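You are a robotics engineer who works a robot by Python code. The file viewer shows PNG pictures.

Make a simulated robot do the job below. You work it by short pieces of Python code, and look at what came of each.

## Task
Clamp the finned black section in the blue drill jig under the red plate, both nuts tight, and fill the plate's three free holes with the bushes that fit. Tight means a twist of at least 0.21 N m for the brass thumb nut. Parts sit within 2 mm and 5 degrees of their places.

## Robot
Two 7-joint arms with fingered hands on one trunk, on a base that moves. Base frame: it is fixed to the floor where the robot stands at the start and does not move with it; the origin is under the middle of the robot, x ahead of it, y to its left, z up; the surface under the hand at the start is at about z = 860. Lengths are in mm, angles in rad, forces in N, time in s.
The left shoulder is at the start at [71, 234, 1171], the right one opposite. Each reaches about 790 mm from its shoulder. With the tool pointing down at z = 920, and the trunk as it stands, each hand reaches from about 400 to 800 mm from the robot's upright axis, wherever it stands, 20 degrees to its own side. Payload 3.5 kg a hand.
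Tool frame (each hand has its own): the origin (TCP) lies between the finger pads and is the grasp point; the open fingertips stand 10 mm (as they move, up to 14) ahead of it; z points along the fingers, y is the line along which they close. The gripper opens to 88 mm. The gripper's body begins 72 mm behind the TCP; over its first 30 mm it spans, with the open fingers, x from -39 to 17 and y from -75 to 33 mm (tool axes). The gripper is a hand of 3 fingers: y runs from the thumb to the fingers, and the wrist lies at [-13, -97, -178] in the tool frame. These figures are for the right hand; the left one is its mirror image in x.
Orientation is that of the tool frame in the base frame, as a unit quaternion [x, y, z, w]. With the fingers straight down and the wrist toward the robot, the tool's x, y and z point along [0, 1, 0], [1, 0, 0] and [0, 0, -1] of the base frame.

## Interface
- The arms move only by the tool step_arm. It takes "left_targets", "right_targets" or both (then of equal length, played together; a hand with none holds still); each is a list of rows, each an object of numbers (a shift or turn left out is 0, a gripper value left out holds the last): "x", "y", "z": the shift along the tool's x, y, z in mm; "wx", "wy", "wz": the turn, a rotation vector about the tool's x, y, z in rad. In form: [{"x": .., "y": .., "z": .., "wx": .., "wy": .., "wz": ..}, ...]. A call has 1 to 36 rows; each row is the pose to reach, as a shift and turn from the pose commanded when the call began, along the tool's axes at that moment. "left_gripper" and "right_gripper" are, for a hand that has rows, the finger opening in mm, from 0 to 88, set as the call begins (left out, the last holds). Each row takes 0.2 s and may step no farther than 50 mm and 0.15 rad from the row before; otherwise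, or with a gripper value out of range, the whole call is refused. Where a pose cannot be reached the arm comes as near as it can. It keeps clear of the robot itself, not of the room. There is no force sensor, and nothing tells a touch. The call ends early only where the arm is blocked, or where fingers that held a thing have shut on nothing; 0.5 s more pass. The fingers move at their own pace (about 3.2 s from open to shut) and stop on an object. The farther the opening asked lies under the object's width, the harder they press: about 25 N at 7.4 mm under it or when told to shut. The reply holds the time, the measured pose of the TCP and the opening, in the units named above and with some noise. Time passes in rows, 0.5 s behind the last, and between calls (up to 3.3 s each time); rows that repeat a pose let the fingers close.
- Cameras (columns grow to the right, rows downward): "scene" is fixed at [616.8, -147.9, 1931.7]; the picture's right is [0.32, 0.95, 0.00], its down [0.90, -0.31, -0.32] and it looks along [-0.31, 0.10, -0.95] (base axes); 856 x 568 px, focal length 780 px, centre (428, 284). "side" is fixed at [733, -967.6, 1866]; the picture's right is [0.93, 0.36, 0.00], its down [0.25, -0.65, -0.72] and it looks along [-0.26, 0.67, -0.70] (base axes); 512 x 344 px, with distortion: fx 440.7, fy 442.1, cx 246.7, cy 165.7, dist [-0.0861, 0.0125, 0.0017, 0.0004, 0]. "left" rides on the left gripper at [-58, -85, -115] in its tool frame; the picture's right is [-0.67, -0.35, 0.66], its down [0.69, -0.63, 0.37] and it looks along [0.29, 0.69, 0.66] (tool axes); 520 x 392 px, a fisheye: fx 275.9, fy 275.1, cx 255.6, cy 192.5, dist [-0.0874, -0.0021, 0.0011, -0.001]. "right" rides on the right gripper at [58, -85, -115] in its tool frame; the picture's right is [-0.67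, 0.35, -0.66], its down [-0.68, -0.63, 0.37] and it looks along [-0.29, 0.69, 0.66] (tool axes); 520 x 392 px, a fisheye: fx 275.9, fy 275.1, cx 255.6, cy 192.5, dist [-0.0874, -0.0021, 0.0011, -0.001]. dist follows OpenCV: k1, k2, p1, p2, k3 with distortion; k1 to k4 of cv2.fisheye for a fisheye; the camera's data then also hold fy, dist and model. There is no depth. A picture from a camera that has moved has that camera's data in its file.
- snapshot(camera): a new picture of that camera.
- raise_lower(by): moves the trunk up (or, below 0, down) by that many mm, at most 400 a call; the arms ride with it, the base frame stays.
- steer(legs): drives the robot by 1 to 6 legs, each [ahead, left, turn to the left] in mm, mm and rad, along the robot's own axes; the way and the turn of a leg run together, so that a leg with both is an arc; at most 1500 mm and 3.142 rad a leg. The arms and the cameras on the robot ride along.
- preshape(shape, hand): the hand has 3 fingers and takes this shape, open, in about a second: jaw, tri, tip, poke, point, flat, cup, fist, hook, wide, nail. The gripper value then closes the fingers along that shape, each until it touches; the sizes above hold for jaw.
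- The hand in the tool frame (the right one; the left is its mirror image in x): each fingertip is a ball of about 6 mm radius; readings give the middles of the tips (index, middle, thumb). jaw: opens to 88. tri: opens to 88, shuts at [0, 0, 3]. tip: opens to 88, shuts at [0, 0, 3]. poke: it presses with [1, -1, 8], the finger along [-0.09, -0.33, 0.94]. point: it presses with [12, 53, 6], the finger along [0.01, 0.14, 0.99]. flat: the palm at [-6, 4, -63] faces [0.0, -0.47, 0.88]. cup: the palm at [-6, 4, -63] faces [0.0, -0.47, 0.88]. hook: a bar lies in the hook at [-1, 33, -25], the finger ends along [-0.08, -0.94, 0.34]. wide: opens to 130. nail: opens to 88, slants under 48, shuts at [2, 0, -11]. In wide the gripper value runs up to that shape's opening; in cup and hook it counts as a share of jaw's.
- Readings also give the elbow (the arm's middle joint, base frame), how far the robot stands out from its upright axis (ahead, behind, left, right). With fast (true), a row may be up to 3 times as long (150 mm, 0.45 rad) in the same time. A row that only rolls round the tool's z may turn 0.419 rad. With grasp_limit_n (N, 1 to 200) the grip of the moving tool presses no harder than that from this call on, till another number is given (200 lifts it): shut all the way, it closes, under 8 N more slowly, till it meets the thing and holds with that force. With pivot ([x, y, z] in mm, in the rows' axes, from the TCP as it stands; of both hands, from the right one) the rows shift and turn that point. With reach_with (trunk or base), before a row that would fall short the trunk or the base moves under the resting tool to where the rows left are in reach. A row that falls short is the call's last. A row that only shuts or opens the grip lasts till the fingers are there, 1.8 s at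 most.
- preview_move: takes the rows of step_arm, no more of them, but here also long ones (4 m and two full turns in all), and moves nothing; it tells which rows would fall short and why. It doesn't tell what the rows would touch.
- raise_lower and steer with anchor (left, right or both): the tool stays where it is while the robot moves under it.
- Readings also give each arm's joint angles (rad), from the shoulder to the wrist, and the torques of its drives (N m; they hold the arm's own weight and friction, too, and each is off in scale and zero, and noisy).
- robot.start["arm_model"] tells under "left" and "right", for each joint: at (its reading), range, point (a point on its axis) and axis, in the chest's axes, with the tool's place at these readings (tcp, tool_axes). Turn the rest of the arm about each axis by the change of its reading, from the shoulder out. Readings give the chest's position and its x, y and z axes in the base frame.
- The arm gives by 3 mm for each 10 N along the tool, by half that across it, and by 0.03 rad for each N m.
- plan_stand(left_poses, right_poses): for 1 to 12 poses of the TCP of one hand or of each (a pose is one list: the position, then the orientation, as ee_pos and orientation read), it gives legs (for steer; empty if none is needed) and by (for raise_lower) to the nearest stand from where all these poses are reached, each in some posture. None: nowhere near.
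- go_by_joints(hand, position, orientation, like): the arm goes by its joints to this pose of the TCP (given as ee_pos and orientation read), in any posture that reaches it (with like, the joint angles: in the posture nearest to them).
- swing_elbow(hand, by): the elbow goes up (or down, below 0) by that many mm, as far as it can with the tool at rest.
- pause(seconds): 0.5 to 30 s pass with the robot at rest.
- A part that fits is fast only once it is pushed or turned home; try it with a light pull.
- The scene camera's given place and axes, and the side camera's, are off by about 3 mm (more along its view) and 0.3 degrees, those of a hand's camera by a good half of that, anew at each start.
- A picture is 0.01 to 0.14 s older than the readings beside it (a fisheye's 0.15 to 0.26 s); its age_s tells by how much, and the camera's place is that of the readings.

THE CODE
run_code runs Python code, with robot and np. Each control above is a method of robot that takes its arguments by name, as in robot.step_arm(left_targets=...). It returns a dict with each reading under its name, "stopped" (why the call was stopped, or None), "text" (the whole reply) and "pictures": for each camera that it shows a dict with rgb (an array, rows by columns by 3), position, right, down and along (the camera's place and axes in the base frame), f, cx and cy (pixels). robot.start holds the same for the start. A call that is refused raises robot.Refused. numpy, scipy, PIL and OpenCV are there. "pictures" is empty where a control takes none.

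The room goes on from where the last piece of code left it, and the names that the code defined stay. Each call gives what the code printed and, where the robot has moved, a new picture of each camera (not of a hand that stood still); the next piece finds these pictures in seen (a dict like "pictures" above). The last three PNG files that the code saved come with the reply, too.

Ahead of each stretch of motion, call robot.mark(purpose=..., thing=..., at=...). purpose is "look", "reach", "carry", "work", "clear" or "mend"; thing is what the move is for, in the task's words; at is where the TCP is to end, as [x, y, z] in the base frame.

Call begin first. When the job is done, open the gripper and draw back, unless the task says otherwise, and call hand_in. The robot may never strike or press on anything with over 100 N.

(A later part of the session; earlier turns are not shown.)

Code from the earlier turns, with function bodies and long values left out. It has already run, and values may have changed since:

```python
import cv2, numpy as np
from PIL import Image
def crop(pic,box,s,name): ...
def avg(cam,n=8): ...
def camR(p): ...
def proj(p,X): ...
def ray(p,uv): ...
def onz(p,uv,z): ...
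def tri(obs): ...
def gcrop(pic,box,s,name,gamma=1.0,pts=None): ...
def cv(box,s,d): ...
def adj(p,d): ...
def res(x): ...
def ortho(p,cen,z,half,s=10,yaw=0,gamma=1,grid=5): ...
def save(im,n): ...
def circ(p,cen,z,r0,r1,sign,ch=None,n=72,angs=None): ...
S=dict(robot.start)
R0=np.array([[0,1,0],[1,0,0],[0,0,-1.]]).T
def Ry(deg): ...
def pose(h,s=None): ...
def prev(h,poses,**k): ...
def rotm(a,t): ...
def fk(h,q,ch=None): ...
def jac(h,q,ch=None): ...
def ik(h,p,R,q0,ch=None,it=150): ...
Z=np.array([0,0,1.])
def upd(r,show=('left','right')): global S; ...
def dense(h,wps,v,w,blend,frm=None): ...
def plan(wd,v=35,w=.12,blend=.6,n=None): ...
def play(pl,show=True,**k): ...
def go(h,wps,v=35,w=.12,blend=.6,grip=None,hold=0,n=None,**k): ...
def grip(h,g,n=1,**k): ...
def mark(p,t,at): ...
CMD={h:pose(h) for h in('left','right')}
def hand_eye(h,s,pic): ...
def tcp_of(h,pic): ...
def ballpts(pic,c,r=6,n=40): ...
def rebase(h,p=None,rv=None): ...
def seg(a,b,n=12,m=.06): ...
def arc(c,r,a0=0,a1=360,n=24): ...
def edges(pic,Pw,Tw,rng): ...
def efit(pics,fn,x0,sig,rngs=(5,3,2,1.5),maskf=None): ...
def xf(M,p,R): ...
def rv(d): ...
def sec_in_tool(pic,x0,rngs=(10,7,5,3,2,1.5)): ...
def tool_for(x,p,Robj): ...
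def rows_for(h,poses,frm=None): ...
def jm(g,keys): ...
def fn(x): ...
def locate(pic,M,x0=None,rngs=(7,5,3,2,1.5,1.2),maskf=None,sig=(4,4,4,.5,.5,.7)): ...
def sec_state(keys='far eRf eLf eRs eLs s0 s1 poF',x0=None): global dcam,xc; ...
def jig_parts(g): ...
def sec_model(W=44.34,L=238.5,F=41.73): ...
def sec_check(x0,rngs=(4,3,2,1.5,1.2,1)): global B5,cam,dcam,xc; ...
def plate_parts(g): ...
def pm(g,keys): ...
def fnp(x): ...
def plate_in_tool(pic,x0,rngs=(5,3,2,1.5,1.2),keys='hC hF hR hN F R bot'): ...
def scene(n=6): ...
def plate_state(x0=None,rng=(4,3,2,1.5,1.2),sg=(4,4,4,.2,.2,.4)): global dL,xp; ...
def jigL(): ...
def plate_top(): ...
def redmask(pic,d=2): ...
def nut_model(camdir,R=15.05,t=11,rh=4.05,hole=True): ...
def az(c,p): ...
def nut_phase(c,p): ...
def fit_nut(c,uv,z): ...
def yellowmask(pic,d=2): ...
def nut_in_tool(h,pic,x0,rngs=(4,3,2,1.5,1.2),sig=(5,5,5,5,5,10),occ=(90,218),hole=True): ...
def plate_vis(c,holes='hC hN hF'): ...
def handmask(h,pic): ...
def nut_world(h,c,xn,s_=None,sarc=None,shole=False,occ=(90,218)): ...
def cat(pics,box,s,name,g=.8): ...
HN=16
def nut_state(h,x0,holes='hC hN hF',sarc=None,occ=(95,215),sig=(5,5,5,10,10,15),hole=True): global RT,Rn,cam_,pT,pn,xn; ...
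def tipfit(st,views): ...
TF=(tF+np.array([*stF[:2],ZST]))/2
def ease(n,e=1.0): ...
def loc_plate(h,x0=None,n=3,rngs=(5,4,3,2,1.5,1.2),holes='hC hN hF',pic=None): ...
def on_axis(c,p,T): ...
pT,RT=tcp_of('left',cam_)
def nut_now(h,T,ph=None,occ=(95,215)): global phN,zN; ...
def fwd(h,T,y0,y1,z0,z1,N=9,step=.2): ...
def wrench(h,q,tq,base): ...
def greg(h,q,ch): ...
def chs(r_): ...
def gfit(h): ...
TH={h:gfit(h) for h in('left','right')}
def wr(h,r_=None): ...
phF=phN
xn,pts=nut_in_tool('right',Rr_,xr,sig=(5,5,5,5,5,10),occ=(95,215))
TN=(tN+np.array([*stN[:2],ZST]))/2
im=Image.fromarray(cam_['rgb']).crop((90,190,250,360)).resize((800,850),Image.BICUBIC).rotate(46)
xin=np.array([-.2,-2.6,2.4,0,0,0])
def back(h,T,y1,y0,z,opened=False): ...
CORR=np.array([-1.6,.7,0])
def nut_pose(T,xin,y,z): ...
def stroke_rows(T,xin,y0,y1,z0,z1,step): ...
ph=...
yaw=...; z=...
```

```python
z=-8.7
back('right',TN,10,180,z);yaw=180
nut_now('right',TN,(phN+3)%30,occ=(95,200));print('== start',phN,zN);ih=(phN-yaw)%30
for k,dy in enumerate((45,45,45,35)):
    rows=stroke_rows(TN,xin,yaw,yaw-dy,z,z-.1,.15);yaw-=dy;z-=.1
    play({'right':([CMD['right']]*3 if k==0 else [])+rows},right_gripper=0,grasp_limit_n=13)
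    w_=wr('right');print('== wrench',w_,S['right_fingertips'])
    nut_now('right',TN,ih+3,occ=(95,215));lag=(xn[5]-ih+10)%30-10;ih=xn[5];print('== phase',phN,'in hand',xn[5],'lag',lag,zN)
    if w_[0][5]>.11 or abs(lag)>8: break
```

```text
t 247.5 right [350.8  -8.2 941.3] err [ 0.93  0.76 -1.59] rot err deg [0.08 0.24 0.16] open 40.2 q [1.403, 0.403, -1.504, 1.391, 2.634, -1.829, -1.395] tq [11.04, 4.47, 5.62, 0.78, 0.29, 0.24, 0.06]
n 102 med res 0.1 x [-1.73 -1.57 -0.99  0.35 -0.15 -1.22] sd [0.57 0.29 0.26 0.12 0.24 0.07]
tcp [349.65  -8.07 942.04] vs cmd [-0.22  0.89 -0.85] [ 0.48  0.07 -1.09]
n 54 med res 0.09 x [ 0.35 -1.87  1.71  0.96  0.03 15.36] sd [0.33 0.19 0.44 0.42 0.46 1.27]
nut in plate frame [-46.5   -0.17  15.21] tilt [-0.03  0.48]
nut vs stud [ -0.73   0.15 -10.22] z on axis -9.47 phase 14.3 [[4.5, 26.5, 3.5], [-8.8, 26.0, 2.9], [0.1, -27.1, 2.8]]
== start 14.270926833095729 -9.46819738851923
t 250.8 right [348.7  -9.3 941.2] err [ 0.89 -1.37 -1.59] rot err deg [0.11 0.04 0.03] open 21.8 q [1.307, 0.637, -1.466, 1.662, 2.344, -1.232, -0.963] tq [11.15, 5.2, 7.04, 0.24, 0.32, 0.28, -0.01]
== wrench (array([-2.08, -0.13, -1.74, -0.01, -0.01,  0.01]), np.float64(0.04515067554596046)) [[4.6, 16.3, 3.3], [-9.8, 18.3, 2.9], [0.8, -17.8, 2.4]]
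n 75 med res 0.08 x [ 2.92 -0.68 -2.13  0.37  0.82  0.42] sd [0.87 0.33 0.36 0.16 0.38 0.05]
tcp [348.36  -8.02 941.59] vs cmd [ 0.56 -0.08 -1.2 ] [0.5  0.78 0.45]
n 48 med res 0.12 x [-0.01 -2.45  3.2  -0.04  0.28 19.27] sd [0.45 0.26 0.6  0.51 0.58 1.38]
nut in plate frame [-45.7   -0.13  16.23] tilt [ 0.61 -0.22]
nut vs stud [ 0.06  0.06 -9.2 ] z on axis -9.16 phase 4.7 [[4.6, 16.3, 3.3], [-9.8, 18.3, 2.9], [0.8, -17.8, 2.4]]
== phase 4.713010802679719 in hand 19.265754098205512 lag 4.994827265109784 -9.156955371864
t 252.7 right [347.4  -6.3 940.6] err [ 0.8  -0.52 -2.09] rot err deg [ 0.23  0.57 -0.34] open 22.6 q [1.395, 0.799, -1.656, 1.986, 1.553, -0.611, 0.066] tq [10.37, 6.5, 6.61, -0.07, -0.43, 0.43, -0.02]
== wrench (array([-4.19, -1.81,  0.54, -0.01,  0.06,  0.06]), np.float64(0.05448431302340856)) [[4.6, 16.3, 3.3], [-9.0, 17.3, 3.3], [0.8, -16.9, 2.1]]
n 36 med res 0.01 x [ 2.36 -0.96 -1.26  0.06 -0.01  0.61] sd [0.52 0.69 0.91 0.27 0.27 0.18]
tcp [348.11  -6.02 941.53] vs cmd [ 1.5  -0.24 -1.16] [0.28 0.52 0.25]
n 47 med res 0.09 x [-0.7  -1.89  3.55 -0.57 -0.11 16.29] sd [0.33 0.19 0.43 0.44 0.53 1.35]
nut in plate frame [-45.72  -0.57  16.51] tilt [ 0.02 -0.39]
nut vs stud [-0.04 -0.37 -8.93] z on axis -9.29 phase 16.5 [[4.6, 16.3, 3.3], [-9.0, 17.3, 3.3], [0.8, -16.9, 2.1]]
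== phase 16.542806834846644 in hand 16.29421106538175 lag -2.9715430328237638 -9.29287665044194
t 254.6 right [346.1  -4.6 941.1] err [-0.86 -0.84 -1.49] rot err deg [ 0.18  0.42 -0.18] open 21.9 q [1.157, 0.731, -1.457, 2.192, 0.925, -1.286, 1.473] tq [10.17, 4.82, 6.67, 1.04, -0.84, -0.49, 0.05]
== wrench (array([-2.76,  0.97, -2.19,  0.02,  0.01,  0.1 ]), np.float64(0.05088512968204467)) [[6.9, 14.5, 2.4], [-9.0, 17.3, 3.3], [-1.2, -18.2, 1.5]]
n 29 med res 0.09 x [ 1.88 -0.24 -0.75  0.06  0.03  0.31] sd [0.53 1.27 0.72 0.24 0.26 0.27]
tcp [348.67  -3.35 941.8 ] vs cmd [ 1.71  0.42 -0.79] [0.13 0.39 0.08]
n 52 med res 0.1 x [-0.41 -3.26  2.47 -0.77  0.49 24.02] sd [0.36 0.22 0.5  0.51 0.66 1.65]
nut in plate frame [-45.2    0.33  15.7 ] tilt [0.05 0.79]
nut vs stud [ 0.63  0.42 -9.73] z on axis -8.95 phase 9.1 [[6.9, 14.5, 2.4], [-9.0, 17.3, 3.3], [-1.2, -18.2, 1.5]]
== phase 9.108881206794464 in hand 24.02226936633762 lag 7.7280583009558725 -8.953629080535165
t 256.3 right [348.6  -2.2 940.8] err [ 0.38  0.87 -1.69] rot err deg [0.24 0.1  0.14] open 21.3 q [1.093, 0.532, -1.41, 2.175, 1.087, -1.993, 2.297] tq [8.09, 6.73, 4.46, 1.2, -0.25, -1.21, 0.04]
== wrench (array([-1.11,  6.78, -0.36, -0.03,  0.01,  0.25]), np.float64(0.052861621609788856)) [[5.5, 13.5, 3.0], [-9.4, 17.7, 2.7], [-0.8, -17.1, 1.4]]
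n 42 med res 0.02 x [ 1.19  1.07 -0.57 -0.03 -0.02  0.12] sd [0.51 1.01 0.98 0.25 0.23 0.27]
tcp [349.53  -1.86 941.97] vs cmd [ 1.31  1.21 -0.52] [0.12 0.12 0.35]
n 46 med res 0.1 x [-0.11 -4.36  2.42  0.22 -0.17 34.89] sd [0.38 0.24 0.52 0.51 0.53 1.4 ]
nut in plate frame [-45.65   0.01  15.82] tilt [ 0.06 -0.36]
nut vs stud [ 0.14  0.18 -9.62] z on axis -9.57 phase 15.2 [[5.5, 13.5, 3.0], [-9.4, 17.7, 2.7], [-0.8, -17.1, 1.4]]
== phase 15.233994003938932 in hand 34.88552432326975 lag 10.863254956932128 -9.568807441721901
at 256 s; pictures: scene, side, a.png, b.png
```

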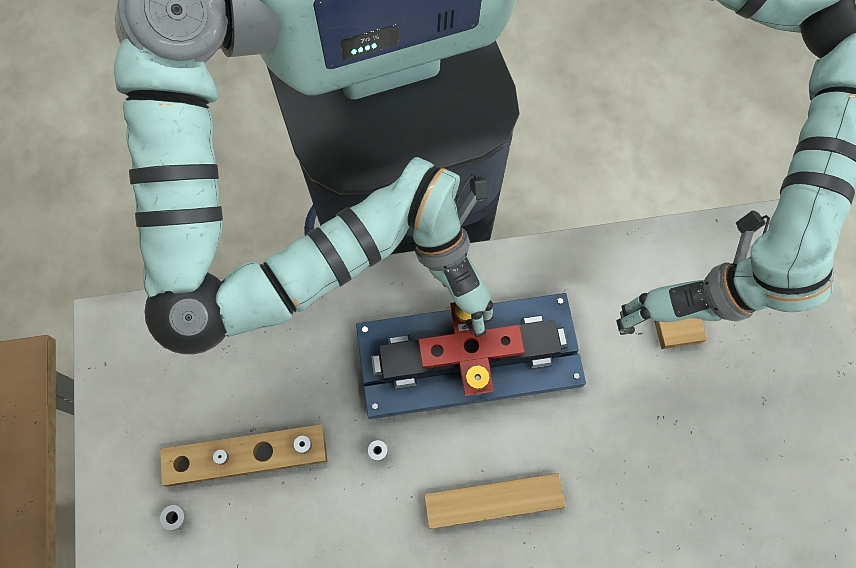

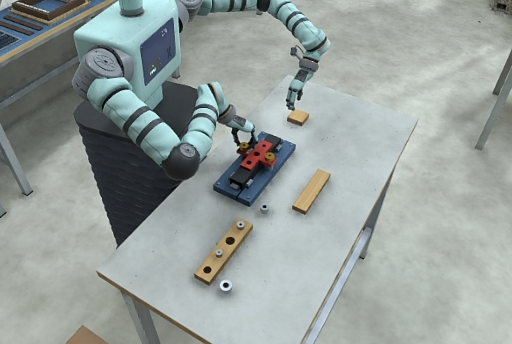

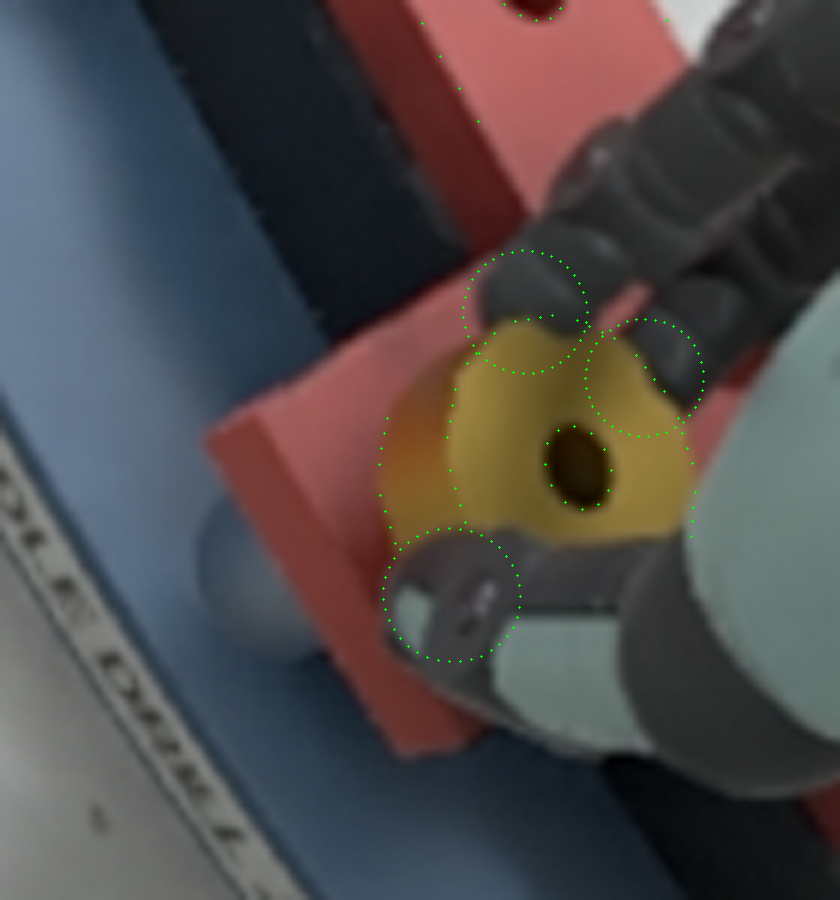

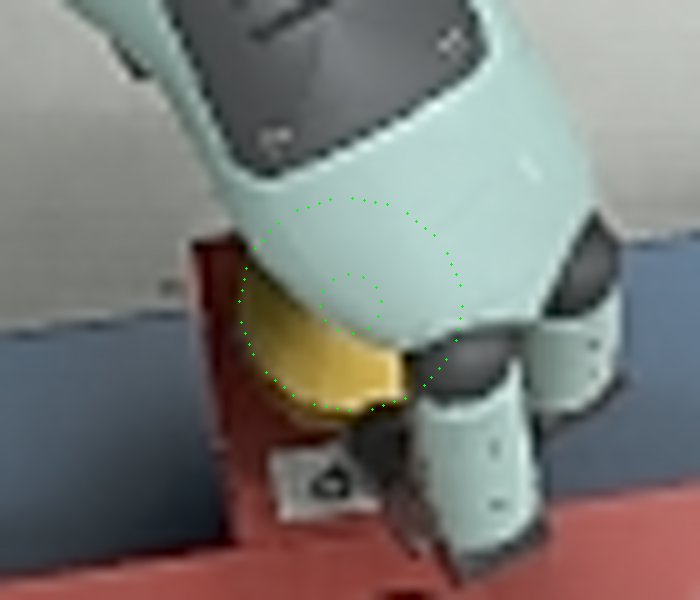

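```python
def wr_axis(h,T):
    w,sd=wr(h);r_=(pT-T)/1000;return round(w[5]+r_[0]*w[1]-r_[1]*w[0],3),w[:3]
rows=stroke_rows(TN,xin,yaw,yaw-12,z,z,.08);yaw-=12
print(prev('right',rows)['text'])
play({'right':[CMD['right']]*2+rows},right_gripper=0,grasp_limit_n=20)
nut_now('right',TN,xn[5]+4,occ=(95,215));print('== phase',phN,'in hand',xn[5],zN,wr_axis('right',TN))
```

```text
every row is in reach
right fingertips at the last pose, as now bent (base frame): [[364.0, 2.0, 938.0], [368.0, -13.0, 938.0], [333.0, -3.0, 939.0]]
t 257.9 right [348.2  -0.8 941.4] err [-0.57  2.27 -1.09] rot err deg [0.33 0.16 0.22] open 20.5 q [1.08, 0.456, -1.389, 2.131, 1.239, -2.246, 2.599] tq [7.79, 6.08, 4.33, 1.09, -0.07, -1.38, -0.02]
n 46 med res 0.01 x [ 1.67  1.43 -0.99 -0.11  0.02  0.34] sd [0.46 1.24 0.92 0.27 0.22 0.33]
tcp [350.74  -1.38 941.58] vs cmd [ 1.97  1.69 -0.91] [0.09 0.12 0.66]
n 40 med res 0.11 x [ 0.24 -5.39  2.02 -0.53  0.09 38.  ] sd [0.66 0.41 0.86 0.74 0.62 1.68]
nut in plate frame [-44.9   -0.46  15.04] tilt [0.14 0.47]
nut vs stud [  0.79  -0.41 -10.39] z on axis -9.43 phase 6.7 [[4.3, 13.0, 2.9], [-10.6, 18.2, 3.2], [-0.8, -17.1, 1.4]]
== phase 6.653089173902089 in hand 37.995187943883174 -9.432235279721453 (np.float64(0.259), array([-0.5,  9. , -1. ]))
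at 258 s; pictures: scene, right, side, a.png, b.png
```

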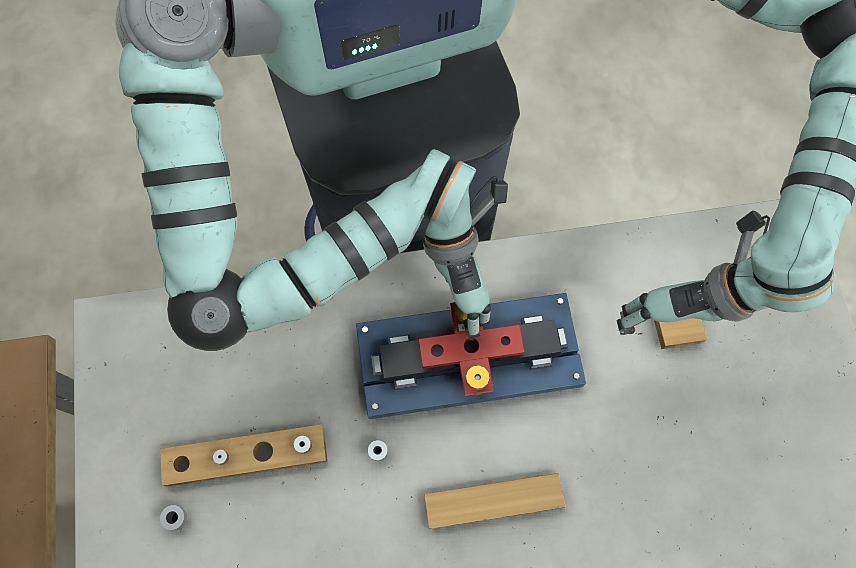

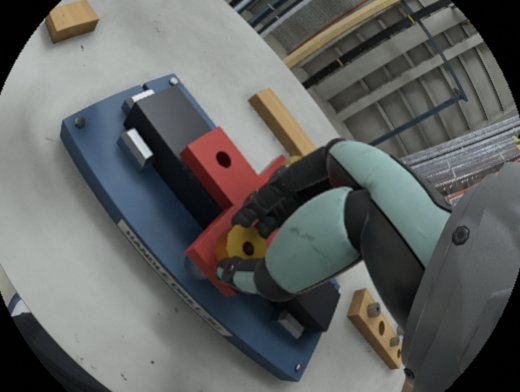

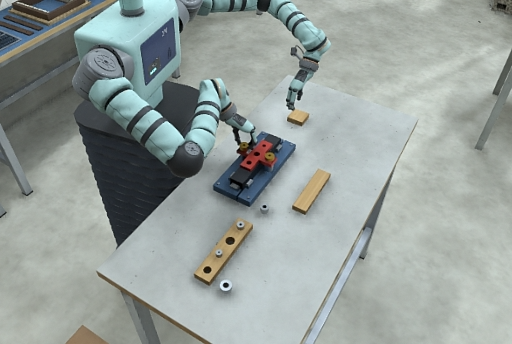

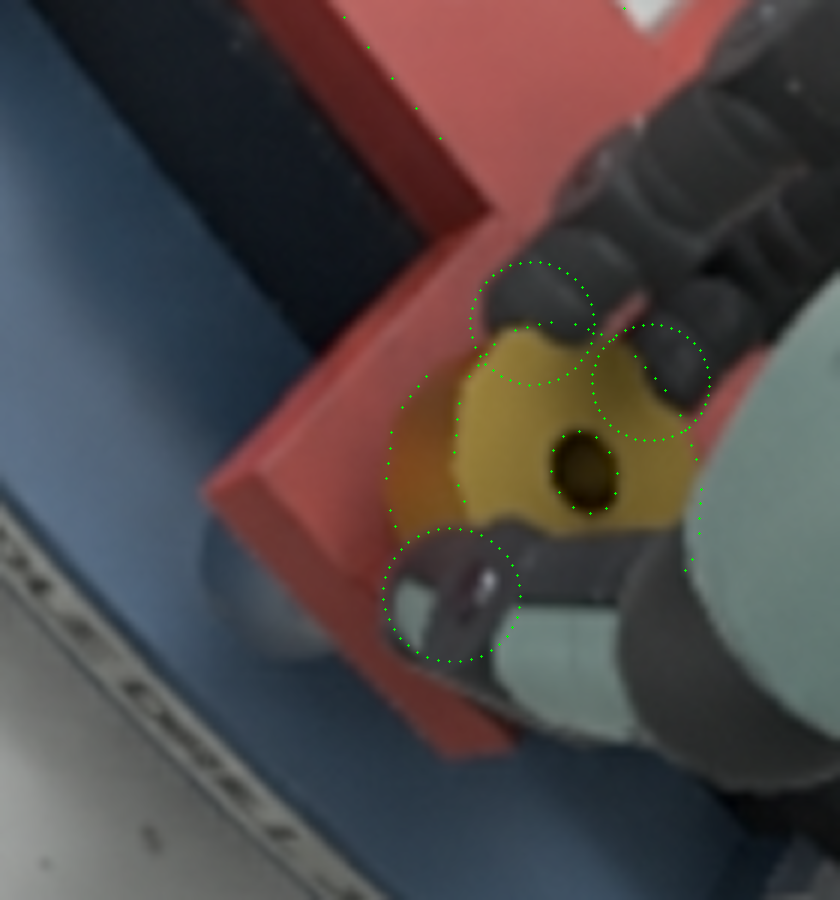

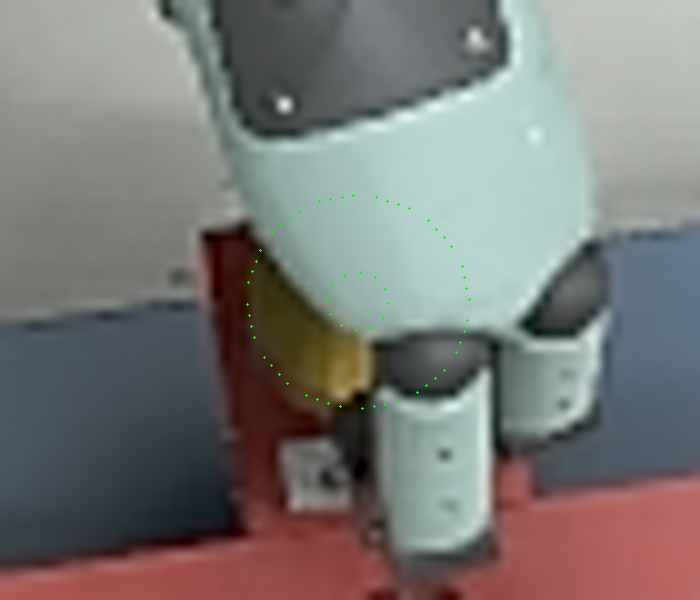

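```python
back('right',TN,yaw,52,z);yaw=52
nut_now('right',TN,(phN-yaw+2)%30,occ=(95,200));print('== start',phN,zN,wr('right'));ih=(phN-yaw)%30;TH['right']=gfit('right')
for k,dy in enumerate((20,10,8)):
    rows=stroke_rows(TN,xin,yaw,yaw-dy,z,z,.09);yaw-=dy
    play({'right':([CMD['right']]*4 if k==0 else [])+rows},right_gripper=0,grasp_limit_n=22)
    nut_now('right',TN,ih+dy*.5,occ=(95,215));ih=xn[5];w_=wr_axis('right',TN);print('== phase',phN,'in hand',xn[:2],ih,w_)
    if w_[0]>.35 or abs(xn[1]+2)>4: break
```

```text
t 260.8 right [348.4  -4.8 941.1] err [ 1.6  -0.78 -1.39] rot err deg [ 0.18  0.18 -0.17] open 41.3 q [1.182, 0.761, -1.475, 2.176, 0.939, -1.152, 1.302] tq [9.03, 4.32, 5.4, 1.5, -0.18, 0.12, 0.01]
n 28 med res 0.1 x [-0.05  1.5  -1.56  0.08 -0.38 -1.48] sd [0.73 1.37 1.33 0.28 0.42 0.42]
tcp [348.28  -4.81 941.61] vs cmd [ 1.48 -0.79 -0.88] [ 0.11 -0.17 -1.63]
n 56 med res 0.09 x [-0.74 -2.28  3.48  0.56 -0.2  17.69] sd [0.27 0.16 0.36 0.4  0.43 1.29]
nut in plate frame [-46.17  -0.76  16.54] tilt [ 0.25 -0.58]
nut vs stud [-0.51 -0.48 -8.89] z on axis -9.57 phase 8.1 [[4.5, 25.6, 4.1], [-9.6, 26.8, 3.0], [0.1, -27.9, 2.1]]
== start 8.056480987307538 -9.573097565277521 (array([-0.22, -0.73,  1.06,  0.  , -0.03, -0.03]), np.float64(0.05123272659913814))
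right 62 res [0.3  0.4  0.1  0.14 0.03 0.05 0.02]
t 263.9 right [347.2  -2.5 941.7] err [-0.15  0.89 -0.79] rot err deg [0.12 0.46 0.2 ] open 17.8 q [1.124, 0.665, -1.435, 2.206, 0.941, -1.543, 1.773] tq [8.9, 6.74, 6.11, 0.73, -1.02, -1.1, 0.12]
n 25 med res 0.01 x [ 1.36 -2.17 -0.83 -0.06 -0.02  1.62] sd [0.57 1.39 0.72 0.27 0.28 0.27]
tcp [348.8   -2.88 941.7 ] vs cmd [ 1.45  0.51 -0.79] [-0.02  0.31  1.92]
n 50 med res 0.15 x [-0.58 -3.79  2.69 -0.04 -0.26 30.62] sd [0.33 0.22 0.47 0.49 0.61 1.83]
nut in plate frame [-45.39  -0.11  15.82] tilt [ 0.08 -0.07]
nut vs stud [ 0.38  0.02 -9.61] z on axis -9.19 phase 4.5 [[5.7, 13.6, 3.2], [-10.3, 16.3, 2.6], [-4.4, -17.2, 1.6]]
== phase 4.541276407217211 in hand [-0.58 -3.79] 30.62073274555493 (np.float64(0.266), array([-3.82,  3.49, -1.77]))
t 264.8 right [347.6  -2.2 941.9] err [-0.12  0.99 -0.59] rot err deg [0.29 0.22 0.68] open 17.8 q [1.103, 0.613, -1.421, 2.204, 0.981, -1.74, 1.997] tq [8.67, 6.4, 6.2, 0.48, -0.92, -1.41, 0.18]
n 30 med res 0.06 x [ 0.86 -0.24 -0.92 -0.07  0.01  1.  ] sd [0.62 1.5  0.64 0.27 0.21 0.45]
tcp [348.88  -1.86 941.58] vs cmd [ 1.16  1.33 -0.91] [0.16 0.03 1.84]
n 48 med res 0.13 x [-0.76 -4.27  2.95 -0.62  0.41 34.88] sd [0.37 0.24 0.51 0.58 0.61 1.8 ]
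nut in plate frame [-45.96   0.05  15.96] tilt [0.05 0.59]
nut vs stud [-0.16  0.28 -9.47] z on axis -9.71 phase 28.7 [[5.7, 13.6, 3.2], [-10.4, 18.1, 3.3], [-4.4, -17.2, 1.6]]
== phase 28.712778583960635 in hand [-0.76 -4.27] 34.87648847270087 (np.float64(0.397), array([-3.5 ,  5.17, -2.3 ]))
at 265 s; pictures: scene, right, side, a.png, b.png
```

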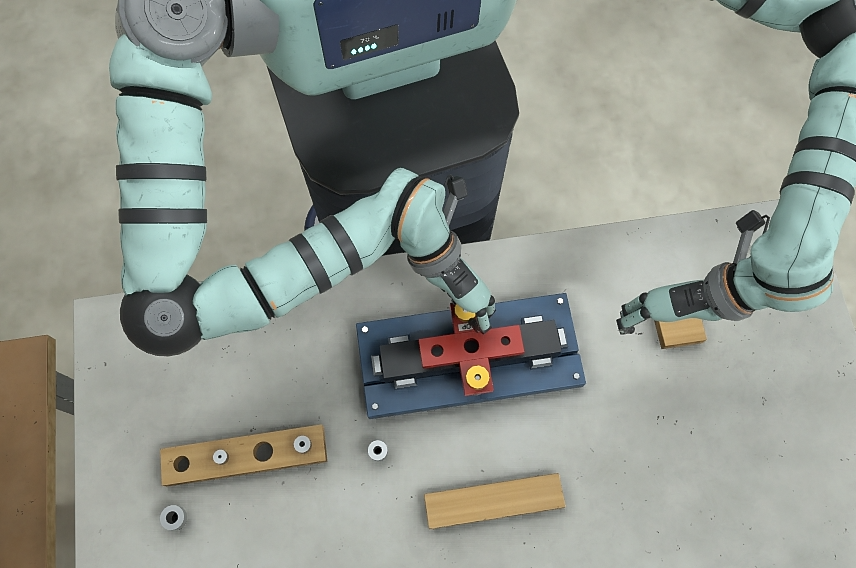

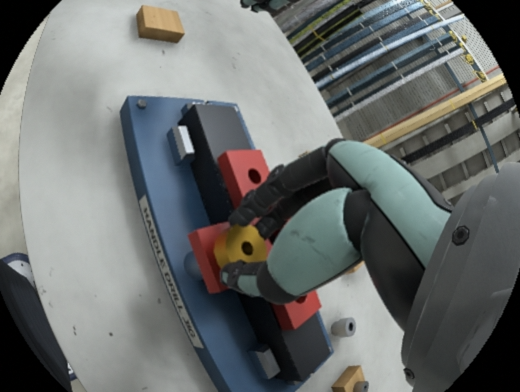

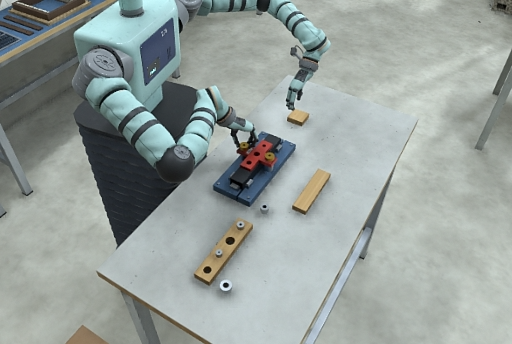

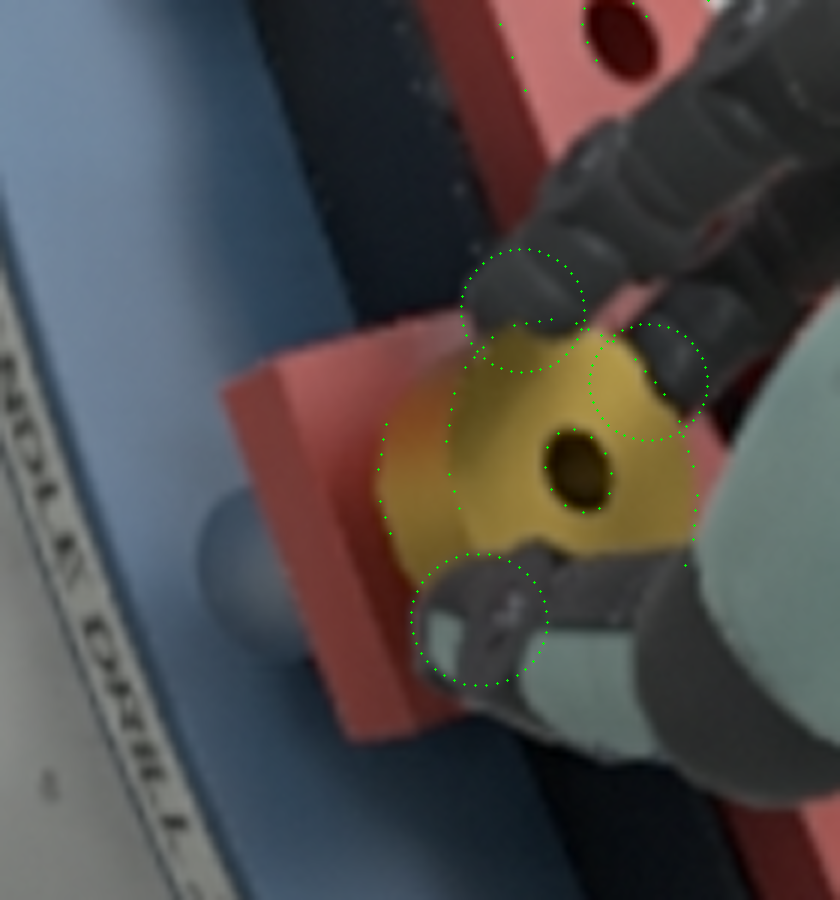

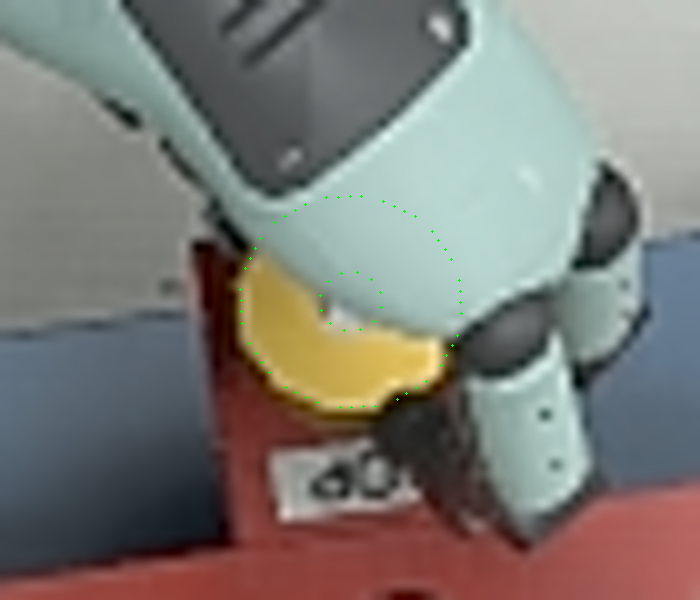

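```python
p0,R0c=CMD['right']
mark('clear','brass thumb nut',p0+25*Z)
grip('right',42,1)
nut_now('right',TN,xn[5],occ=(95,200));print('== near nut final',phN,zN,wr('right'));phNN=phN
CMD['right']=(pT,rv([.2,.2,0])@R0c);CORR=np.zeros(3);yaw=80;z=-9.4;xin=np.array([-.3,-2.0,2.6,0,0,0])
pe,Re=nut_pose(TF,xin,yaw,z)
mark('reach','brass thumb nut',pe)
go('right',[(pT+30*Z,R0c,12),(pe+30*Z,Re),(pe,Re,9)],v=25,w=.14,blend=.5,hold=1)
nut_now('right',TF,(phF-yaw)%30,occ=(95,200));print('== start',phN,zN,wr('right'));TH['right']=gfit('right')
```

```text
t 266.2 right [349.7  -4.1 941.7] err [ 1.98 -0.91 -0.79] rot err deg [0.22 0.13 0.02] open 42.6 q [1.105, 0.609, -1.419, 2.203, 0.988, -1.752, 2.009] tq [8.47, 2.59, 5.02, 2.06, -0.36, -0.11, 0.03]
[[4.7, 27.7, 2.3], [-8.7, 26.3, 3.3], [-0.5, -27.2, 2.2]]
n 36 med res 0.01 x [ 2.14 -1.38  0.2   0.05  0.04 -0.04] sd [0.62 0.98 1.18 0.27 0.24 0.25]
tcp [349.77  -4.53 942.61] vs cmd [ 2.05 -1.34  0.12] [ 0.15  0.29 -0.02]
n 51 med res 0.08 x [-0.89 -1.78  2.88 -0.06  0.32 38.09] sd [0.32 0.19 0.44 0.42 0.5  1.2 ]
nut in plate frame [-46.16  -0.43  16.93] tilt [0.55 0.12]
nut vs stud [-0.44 -0.16 -8.51] z on axis -8.95 phase 0.1 [[4.7, 27.7, 2.3], [-8.7, 26.3, 3.3], [-0.5, -27.2, 2.2]]
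== near nut final 0.07395181336582368 -8.951915948890473 (array([-0.48, -0.98,  1.13,  0.01,  0.02, -0.02]), np.float64(0.051804806560415625))
t 269.7 right [437.4 -21.2 939.7] err [-0.69  0.8  -2.22] rot err deg [0.   0.   0.02] open 43.1 q [1.232, 0.77, -1.407, 1.719, 1.709, -0.801, -0.063] tq [10.12, 4.44, 6.2, 0.85, 0.11, 0.27, 0.04]
n 125 med res 0.1 x [-0.86  0.38 -1.14  0.23  0.28 -0.18] sd [0.36 0.2  0.23 0.1  0.15 0.04]
tcp [436.91 -21.39 940.73] vs cmd [-1.18  0.61 -1.19] [ 0.28  0.12 -0.14]
n 45 med res 0.09 x [-0.63 -3.4   3.21 -0.47 -0.9  15.31] sd [0.6  0.36 0.79 0.55 0.64 1.37]
nut in plate frame [45.79 -0.14 15.37] tilt [-0.29 -1.16]
nut vs stud [  0.15   0.02 -10.  ] z on axis -9.87 phase 5.2 [[4.7, 27.7, 2.3], [-8.7, 26.3, 3.3], [-0.5, -27.2, 2.2]]
== start 5.176390474312782 -9.867940650846208 (array([-0.96, -0.66,  1.59,  0.04,  0.01,  0.02]), np.float64(0.053115868812134884))
right 64 res [0.33 0.41 0.11 0.15 0.03 0.05 0.02]
at 270 s; pictures: scene, right, side, a.png, b.png
```

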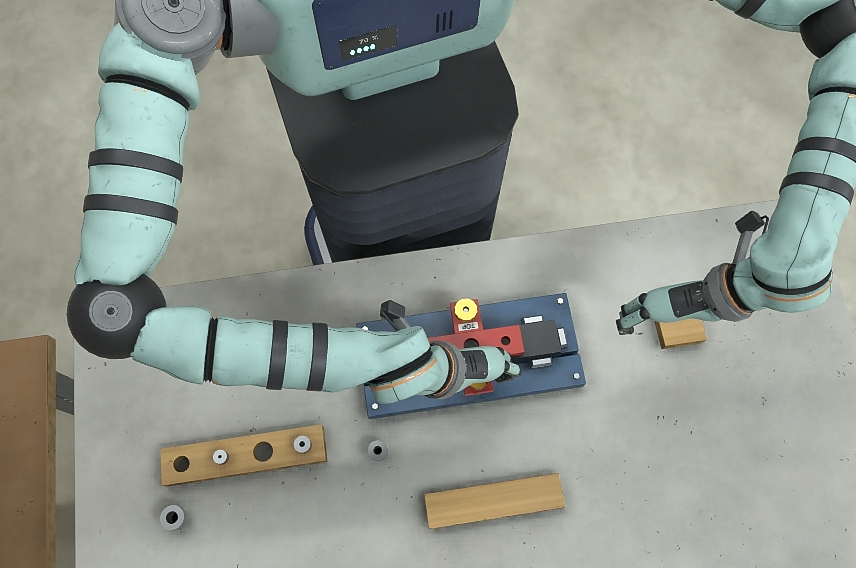

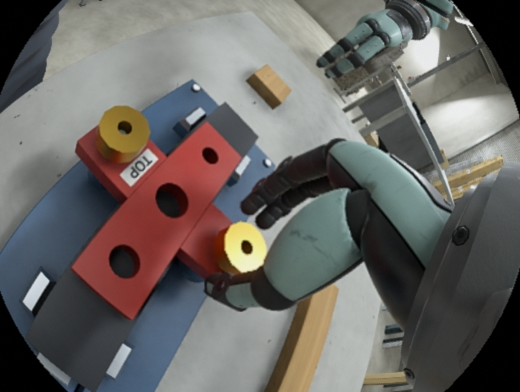

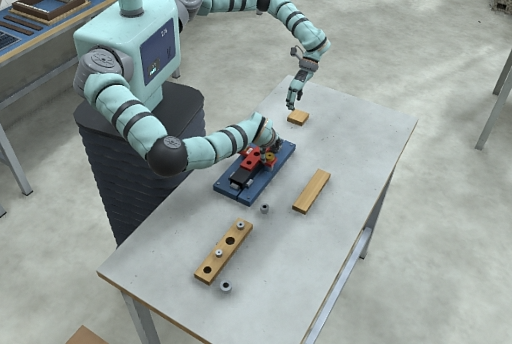

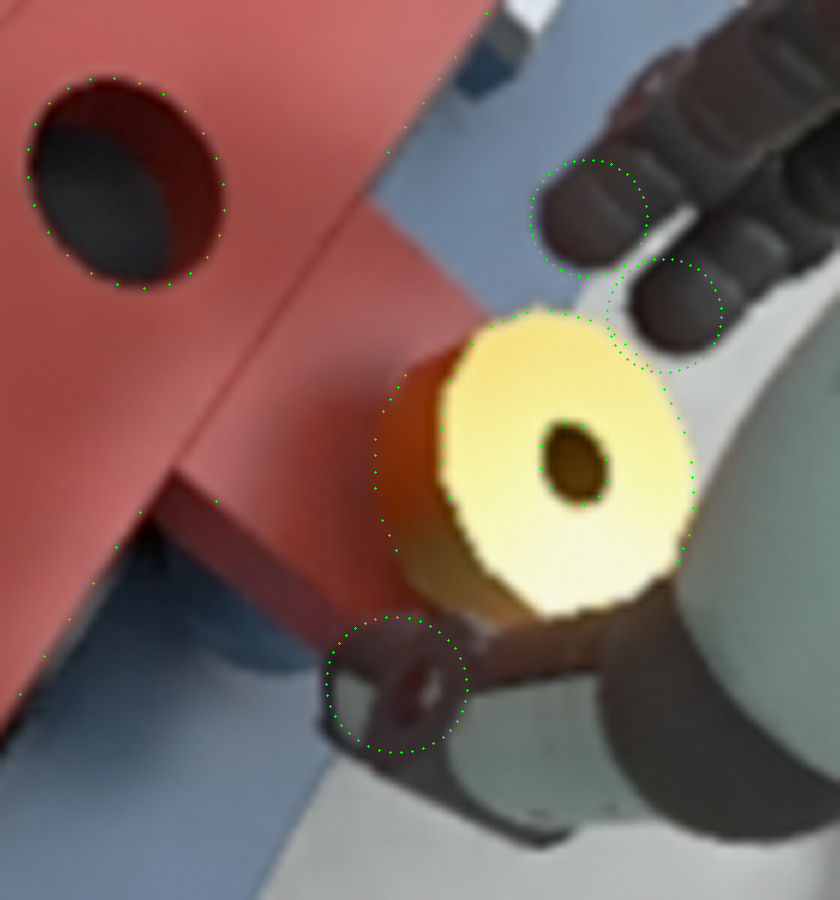

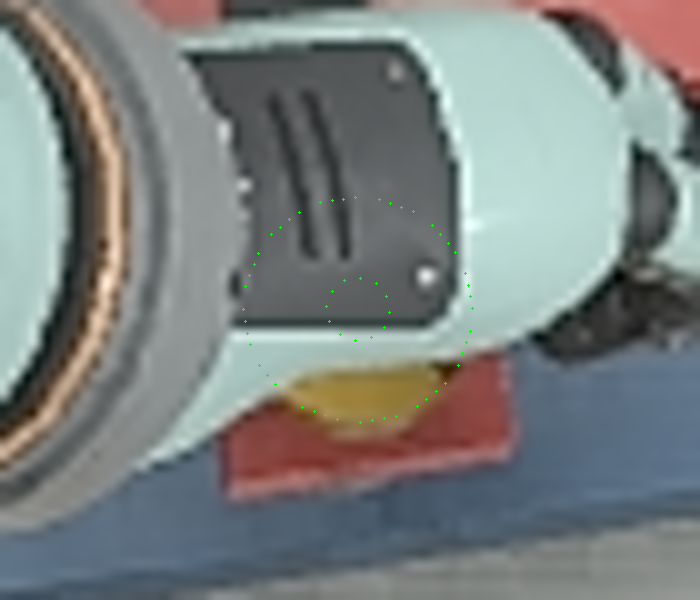

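```python
CMD['right']=(pT.copy(),CMD['right'][1])
mark('work','far brass thumb nut',nut_pose(TF,xin,yaw-20,z)[0])
print('before',wr_axis('right',TF))
ih=15.3;dy=20
rows=stroke_rows(TF,xin,yaw,yaw-dy,z,z,.09)
play({'right':[nut_pose(TF,xin,yaw,z)]*4+rows},right_gripper=0,grasp_limit_n=22);yaw-=dy
nut_now('right',TF,ih+dy*.5,occ=(95,215));print(xn);print(wr_axis('right',TF))
```

```text
before (np.float64(0.015), array([-0.56, -0.79,  1.39]))
t 272.0 right [436.3 -20.1 941.9] err [-2.13  1.29 -0.02] rot err deg [-0.08  0.14  0.09] open 19.6 q [1.222, 0.782, -1.417, 1.84, 1.271, -0.845, 0.635] tq [11.24, 9.1, 7.65, -0.69, -1.03, -0.16, 0.02]
n 104 med res 0.1 x [-1.49  0.94 -0.01  0.14 -0.01  0.08] sd [0.44 0.27 0.18 0.1  0.18 0.05]
tcp [436.9  -20.05 942.04] vs cmd [-1.52  1.34  0.12] [0.04 0.14 0.28]
n 42 med res 0.14 x [ 3.53 -7.38 -3.88 -5.39 -1.43  2.93] sd [0.78 0.5  1.04 0.92 1.06 2.35]
nut in plate frame [50.25  2.69  9.58] tilt [-5.4   0.42]
nut vs stud [  5.04   2.   -15.79] z on axis -9.74 phase 3.3 [[7.0, 12.8, 3.1], [-8.5, 16.9, 3.2], [-3.6, -17.7, 2.5]]
[ 3.53 -7.38 -3.88 -5.39 -1.43  2.93]
(np.float64(0.19), array([-5.84,  2.16, -1.76]))
at 272 s; pictures: scene, right, side, a.png, b.png
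```

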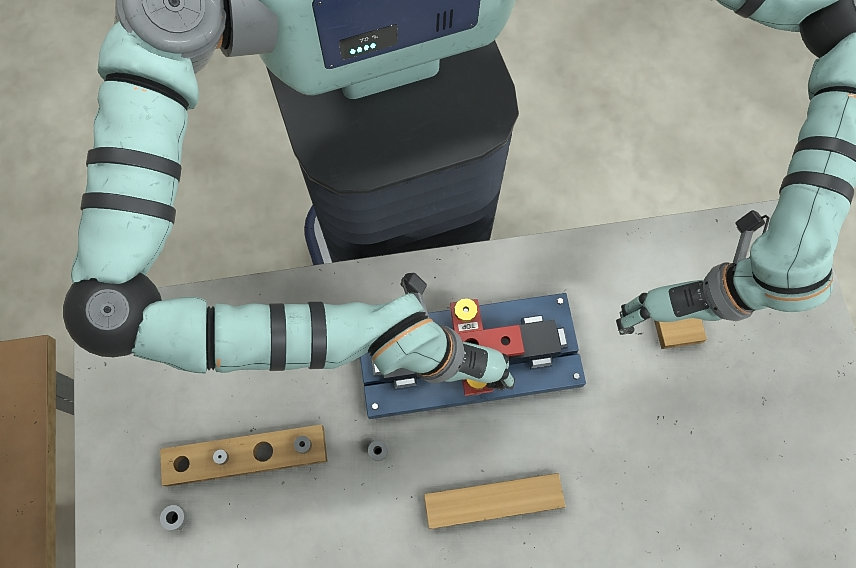

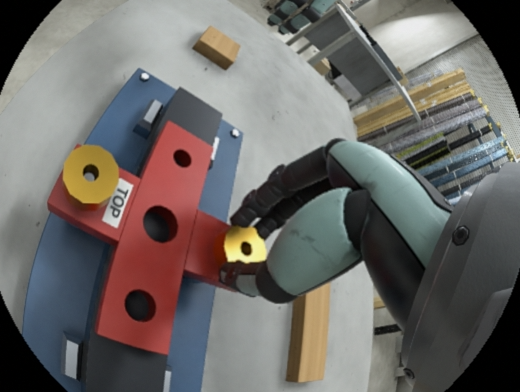

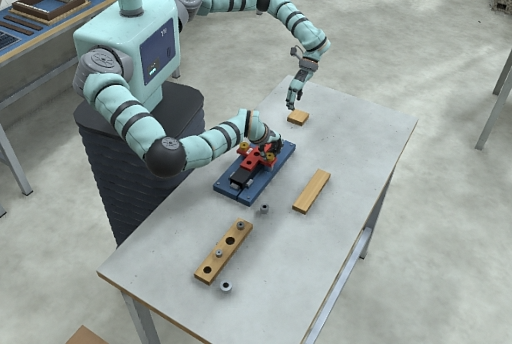

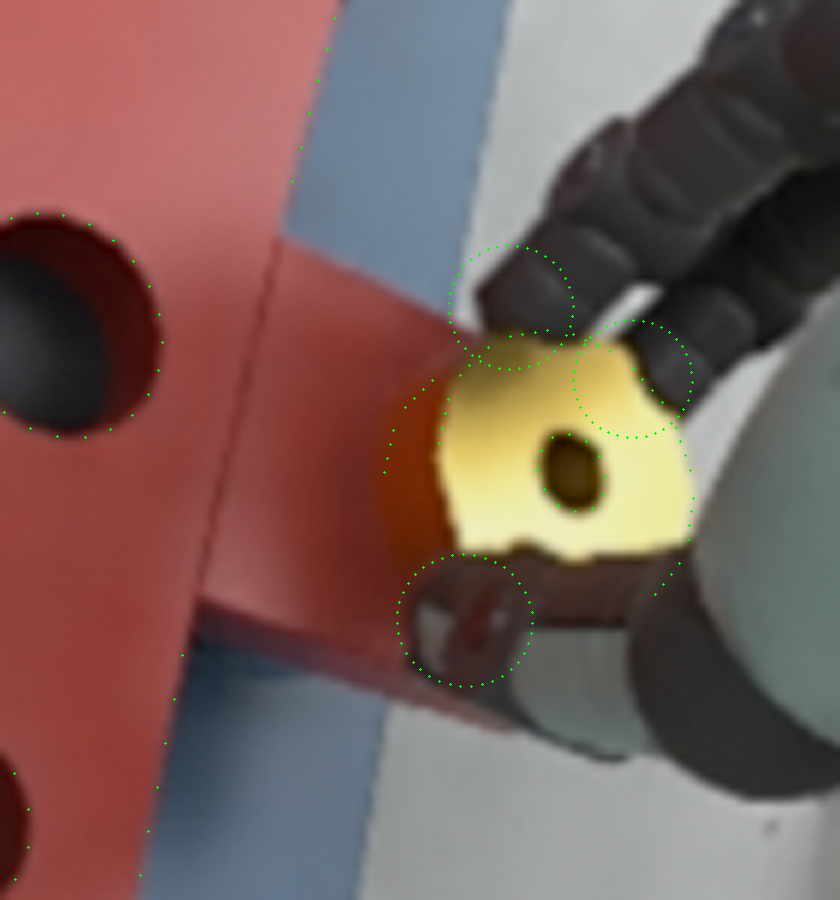

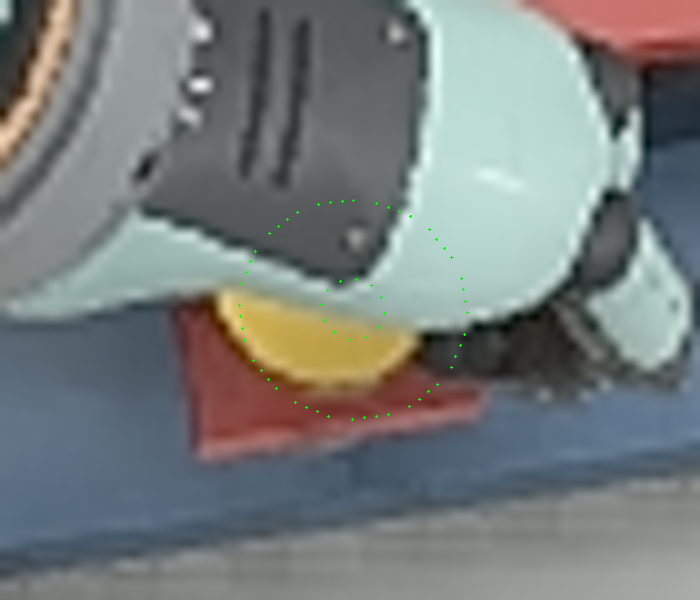

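```python
def nutphase(h,T,ph0,pic=None):
    global cam_,pT,RT
    cam_,d_,pT,RT=loc_plate(h,pic=pic)
    a=np.degrees(np.arctan2(*(cam_['position']-T)[[1,0]]))
    out=[]
    yw=np.degrees(np.arctan2(*(RT@R0.T)[[1,0],0]))
    for p0 in (ph0-10,ph0,ph0+10):
        Mn=nut_model(a-p0,15,11,3.95,True)
        azs=-(np.degrees(np.arctan2(Mn[:,1],Mn[:,0]))+p0-yw)%360
        Mn=Mn[~((azs>95)&(azs<215)&(np.hypot(Mn[:,0],Mn[:,1])>8))]
        f=lambda x:[(cam_,xf(Mn,T+(HN-9.6)*Z+x[:3],rv([0,0,x[3]])))]
        x=efit(None,f,[0,0,0,p0],(.6,.6,.3,15),(4,3,2,1.5,1.2),maskf=yellowmask(cam_,3));out.append(x)
    print('nut in tool',RT.T@(T-pT),S[h+'_fingertips'])
    gcrop(cam_,(151,170,291,320),6,'a.png',.8,np.vstack([proj(cam_,f(x)[0][1][:,:3]),cam_['pts']]))
nutphase('right',TF,0)
dy=12
rows=stroke_rows(TF,xin,yaw,yaw-dy,z,z,.09)
play({'right':rows},right_gripper=0,grasp_limit_n=22);yaw-=dy
nutphase('right',TF,-5);print(wr_axis('right',TF))
```

```text
n 104 med res 0.09 x [-1.47  0.92 -0.01  0.14 -0.01  0.09] sd [0.44 0.27 0.19 0.1  0.18 0.05]
tcp [436.91 -20.04 942.04] vs cmd [-1.52  1.34  0.11] [0.05 0.15 0.29]
n 42 med res 0.26 x [  0.11  -0.28  -0.06 -17.12] sd [0.22 0.14 0.27 2.07]
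n 42 med res 0.13 x [-0.01 -0.28 -0.    3.12] sd [0.2  0.13 0.25 1.97]
n 43 med res 0.27 x [ 0.12 -0.32 -0.06 10.46] sd [0.23 0.14 0.28 2.2 ]
nut in tool [-3.99 -0.72  4.1 ] [[7.0, 12.8, 3.1], [-8.5, 16.9, 3.2], [-3.6, -17.7, 2.5]]
t 273.2 right [437.1 -19.6 941.3] err [-1.62  1.49 -0.62] rot err deg [ 0.07 -0.15  0.27] open 19.4 q [1.176, 0.763, -1.377, 1.901, 1.089, -1.002, 1.007] tq [10.98, 8.57, 7.04, -0.41, -0.93, -0.76, 0.15]
n 104 med res 0.09 x [-0.99  0.53  0.22  0.12  0.12  0.48] sd [0.46 0.29 0.2  0.1  0.2  0.06]
tcp [437.28 -19.49 941.99] vs cmd [-1.45  1.59  0.07] [ 0.2  -0.01  0.79]
n 41 med res 0.11 x [ 0.   -0.21  0.1  -3.42] sd [0.23 0.1  0.27 1.83]
n 41 med res 0.1 x [ 0.01 -0.25  0.13 -3.21] sd [0.24 0.1  0.27 1.71]
n 39 med res 0.1 x [ 0.06 -0.22  0.08 -1.19] sd [0.23 0.09 0.26 1.66]
nut in tool [-4.14 -0.58  4.06] [[7.1, 12.4, 3.4], [-9.3, 16.5, 3.5], [-3.1, -16.6, 1.5]]
(np.float64(0.355), array([-3.8 ,  4.45, -2.32]))
at 273 s; pictures: scene, right, side, a.png
```

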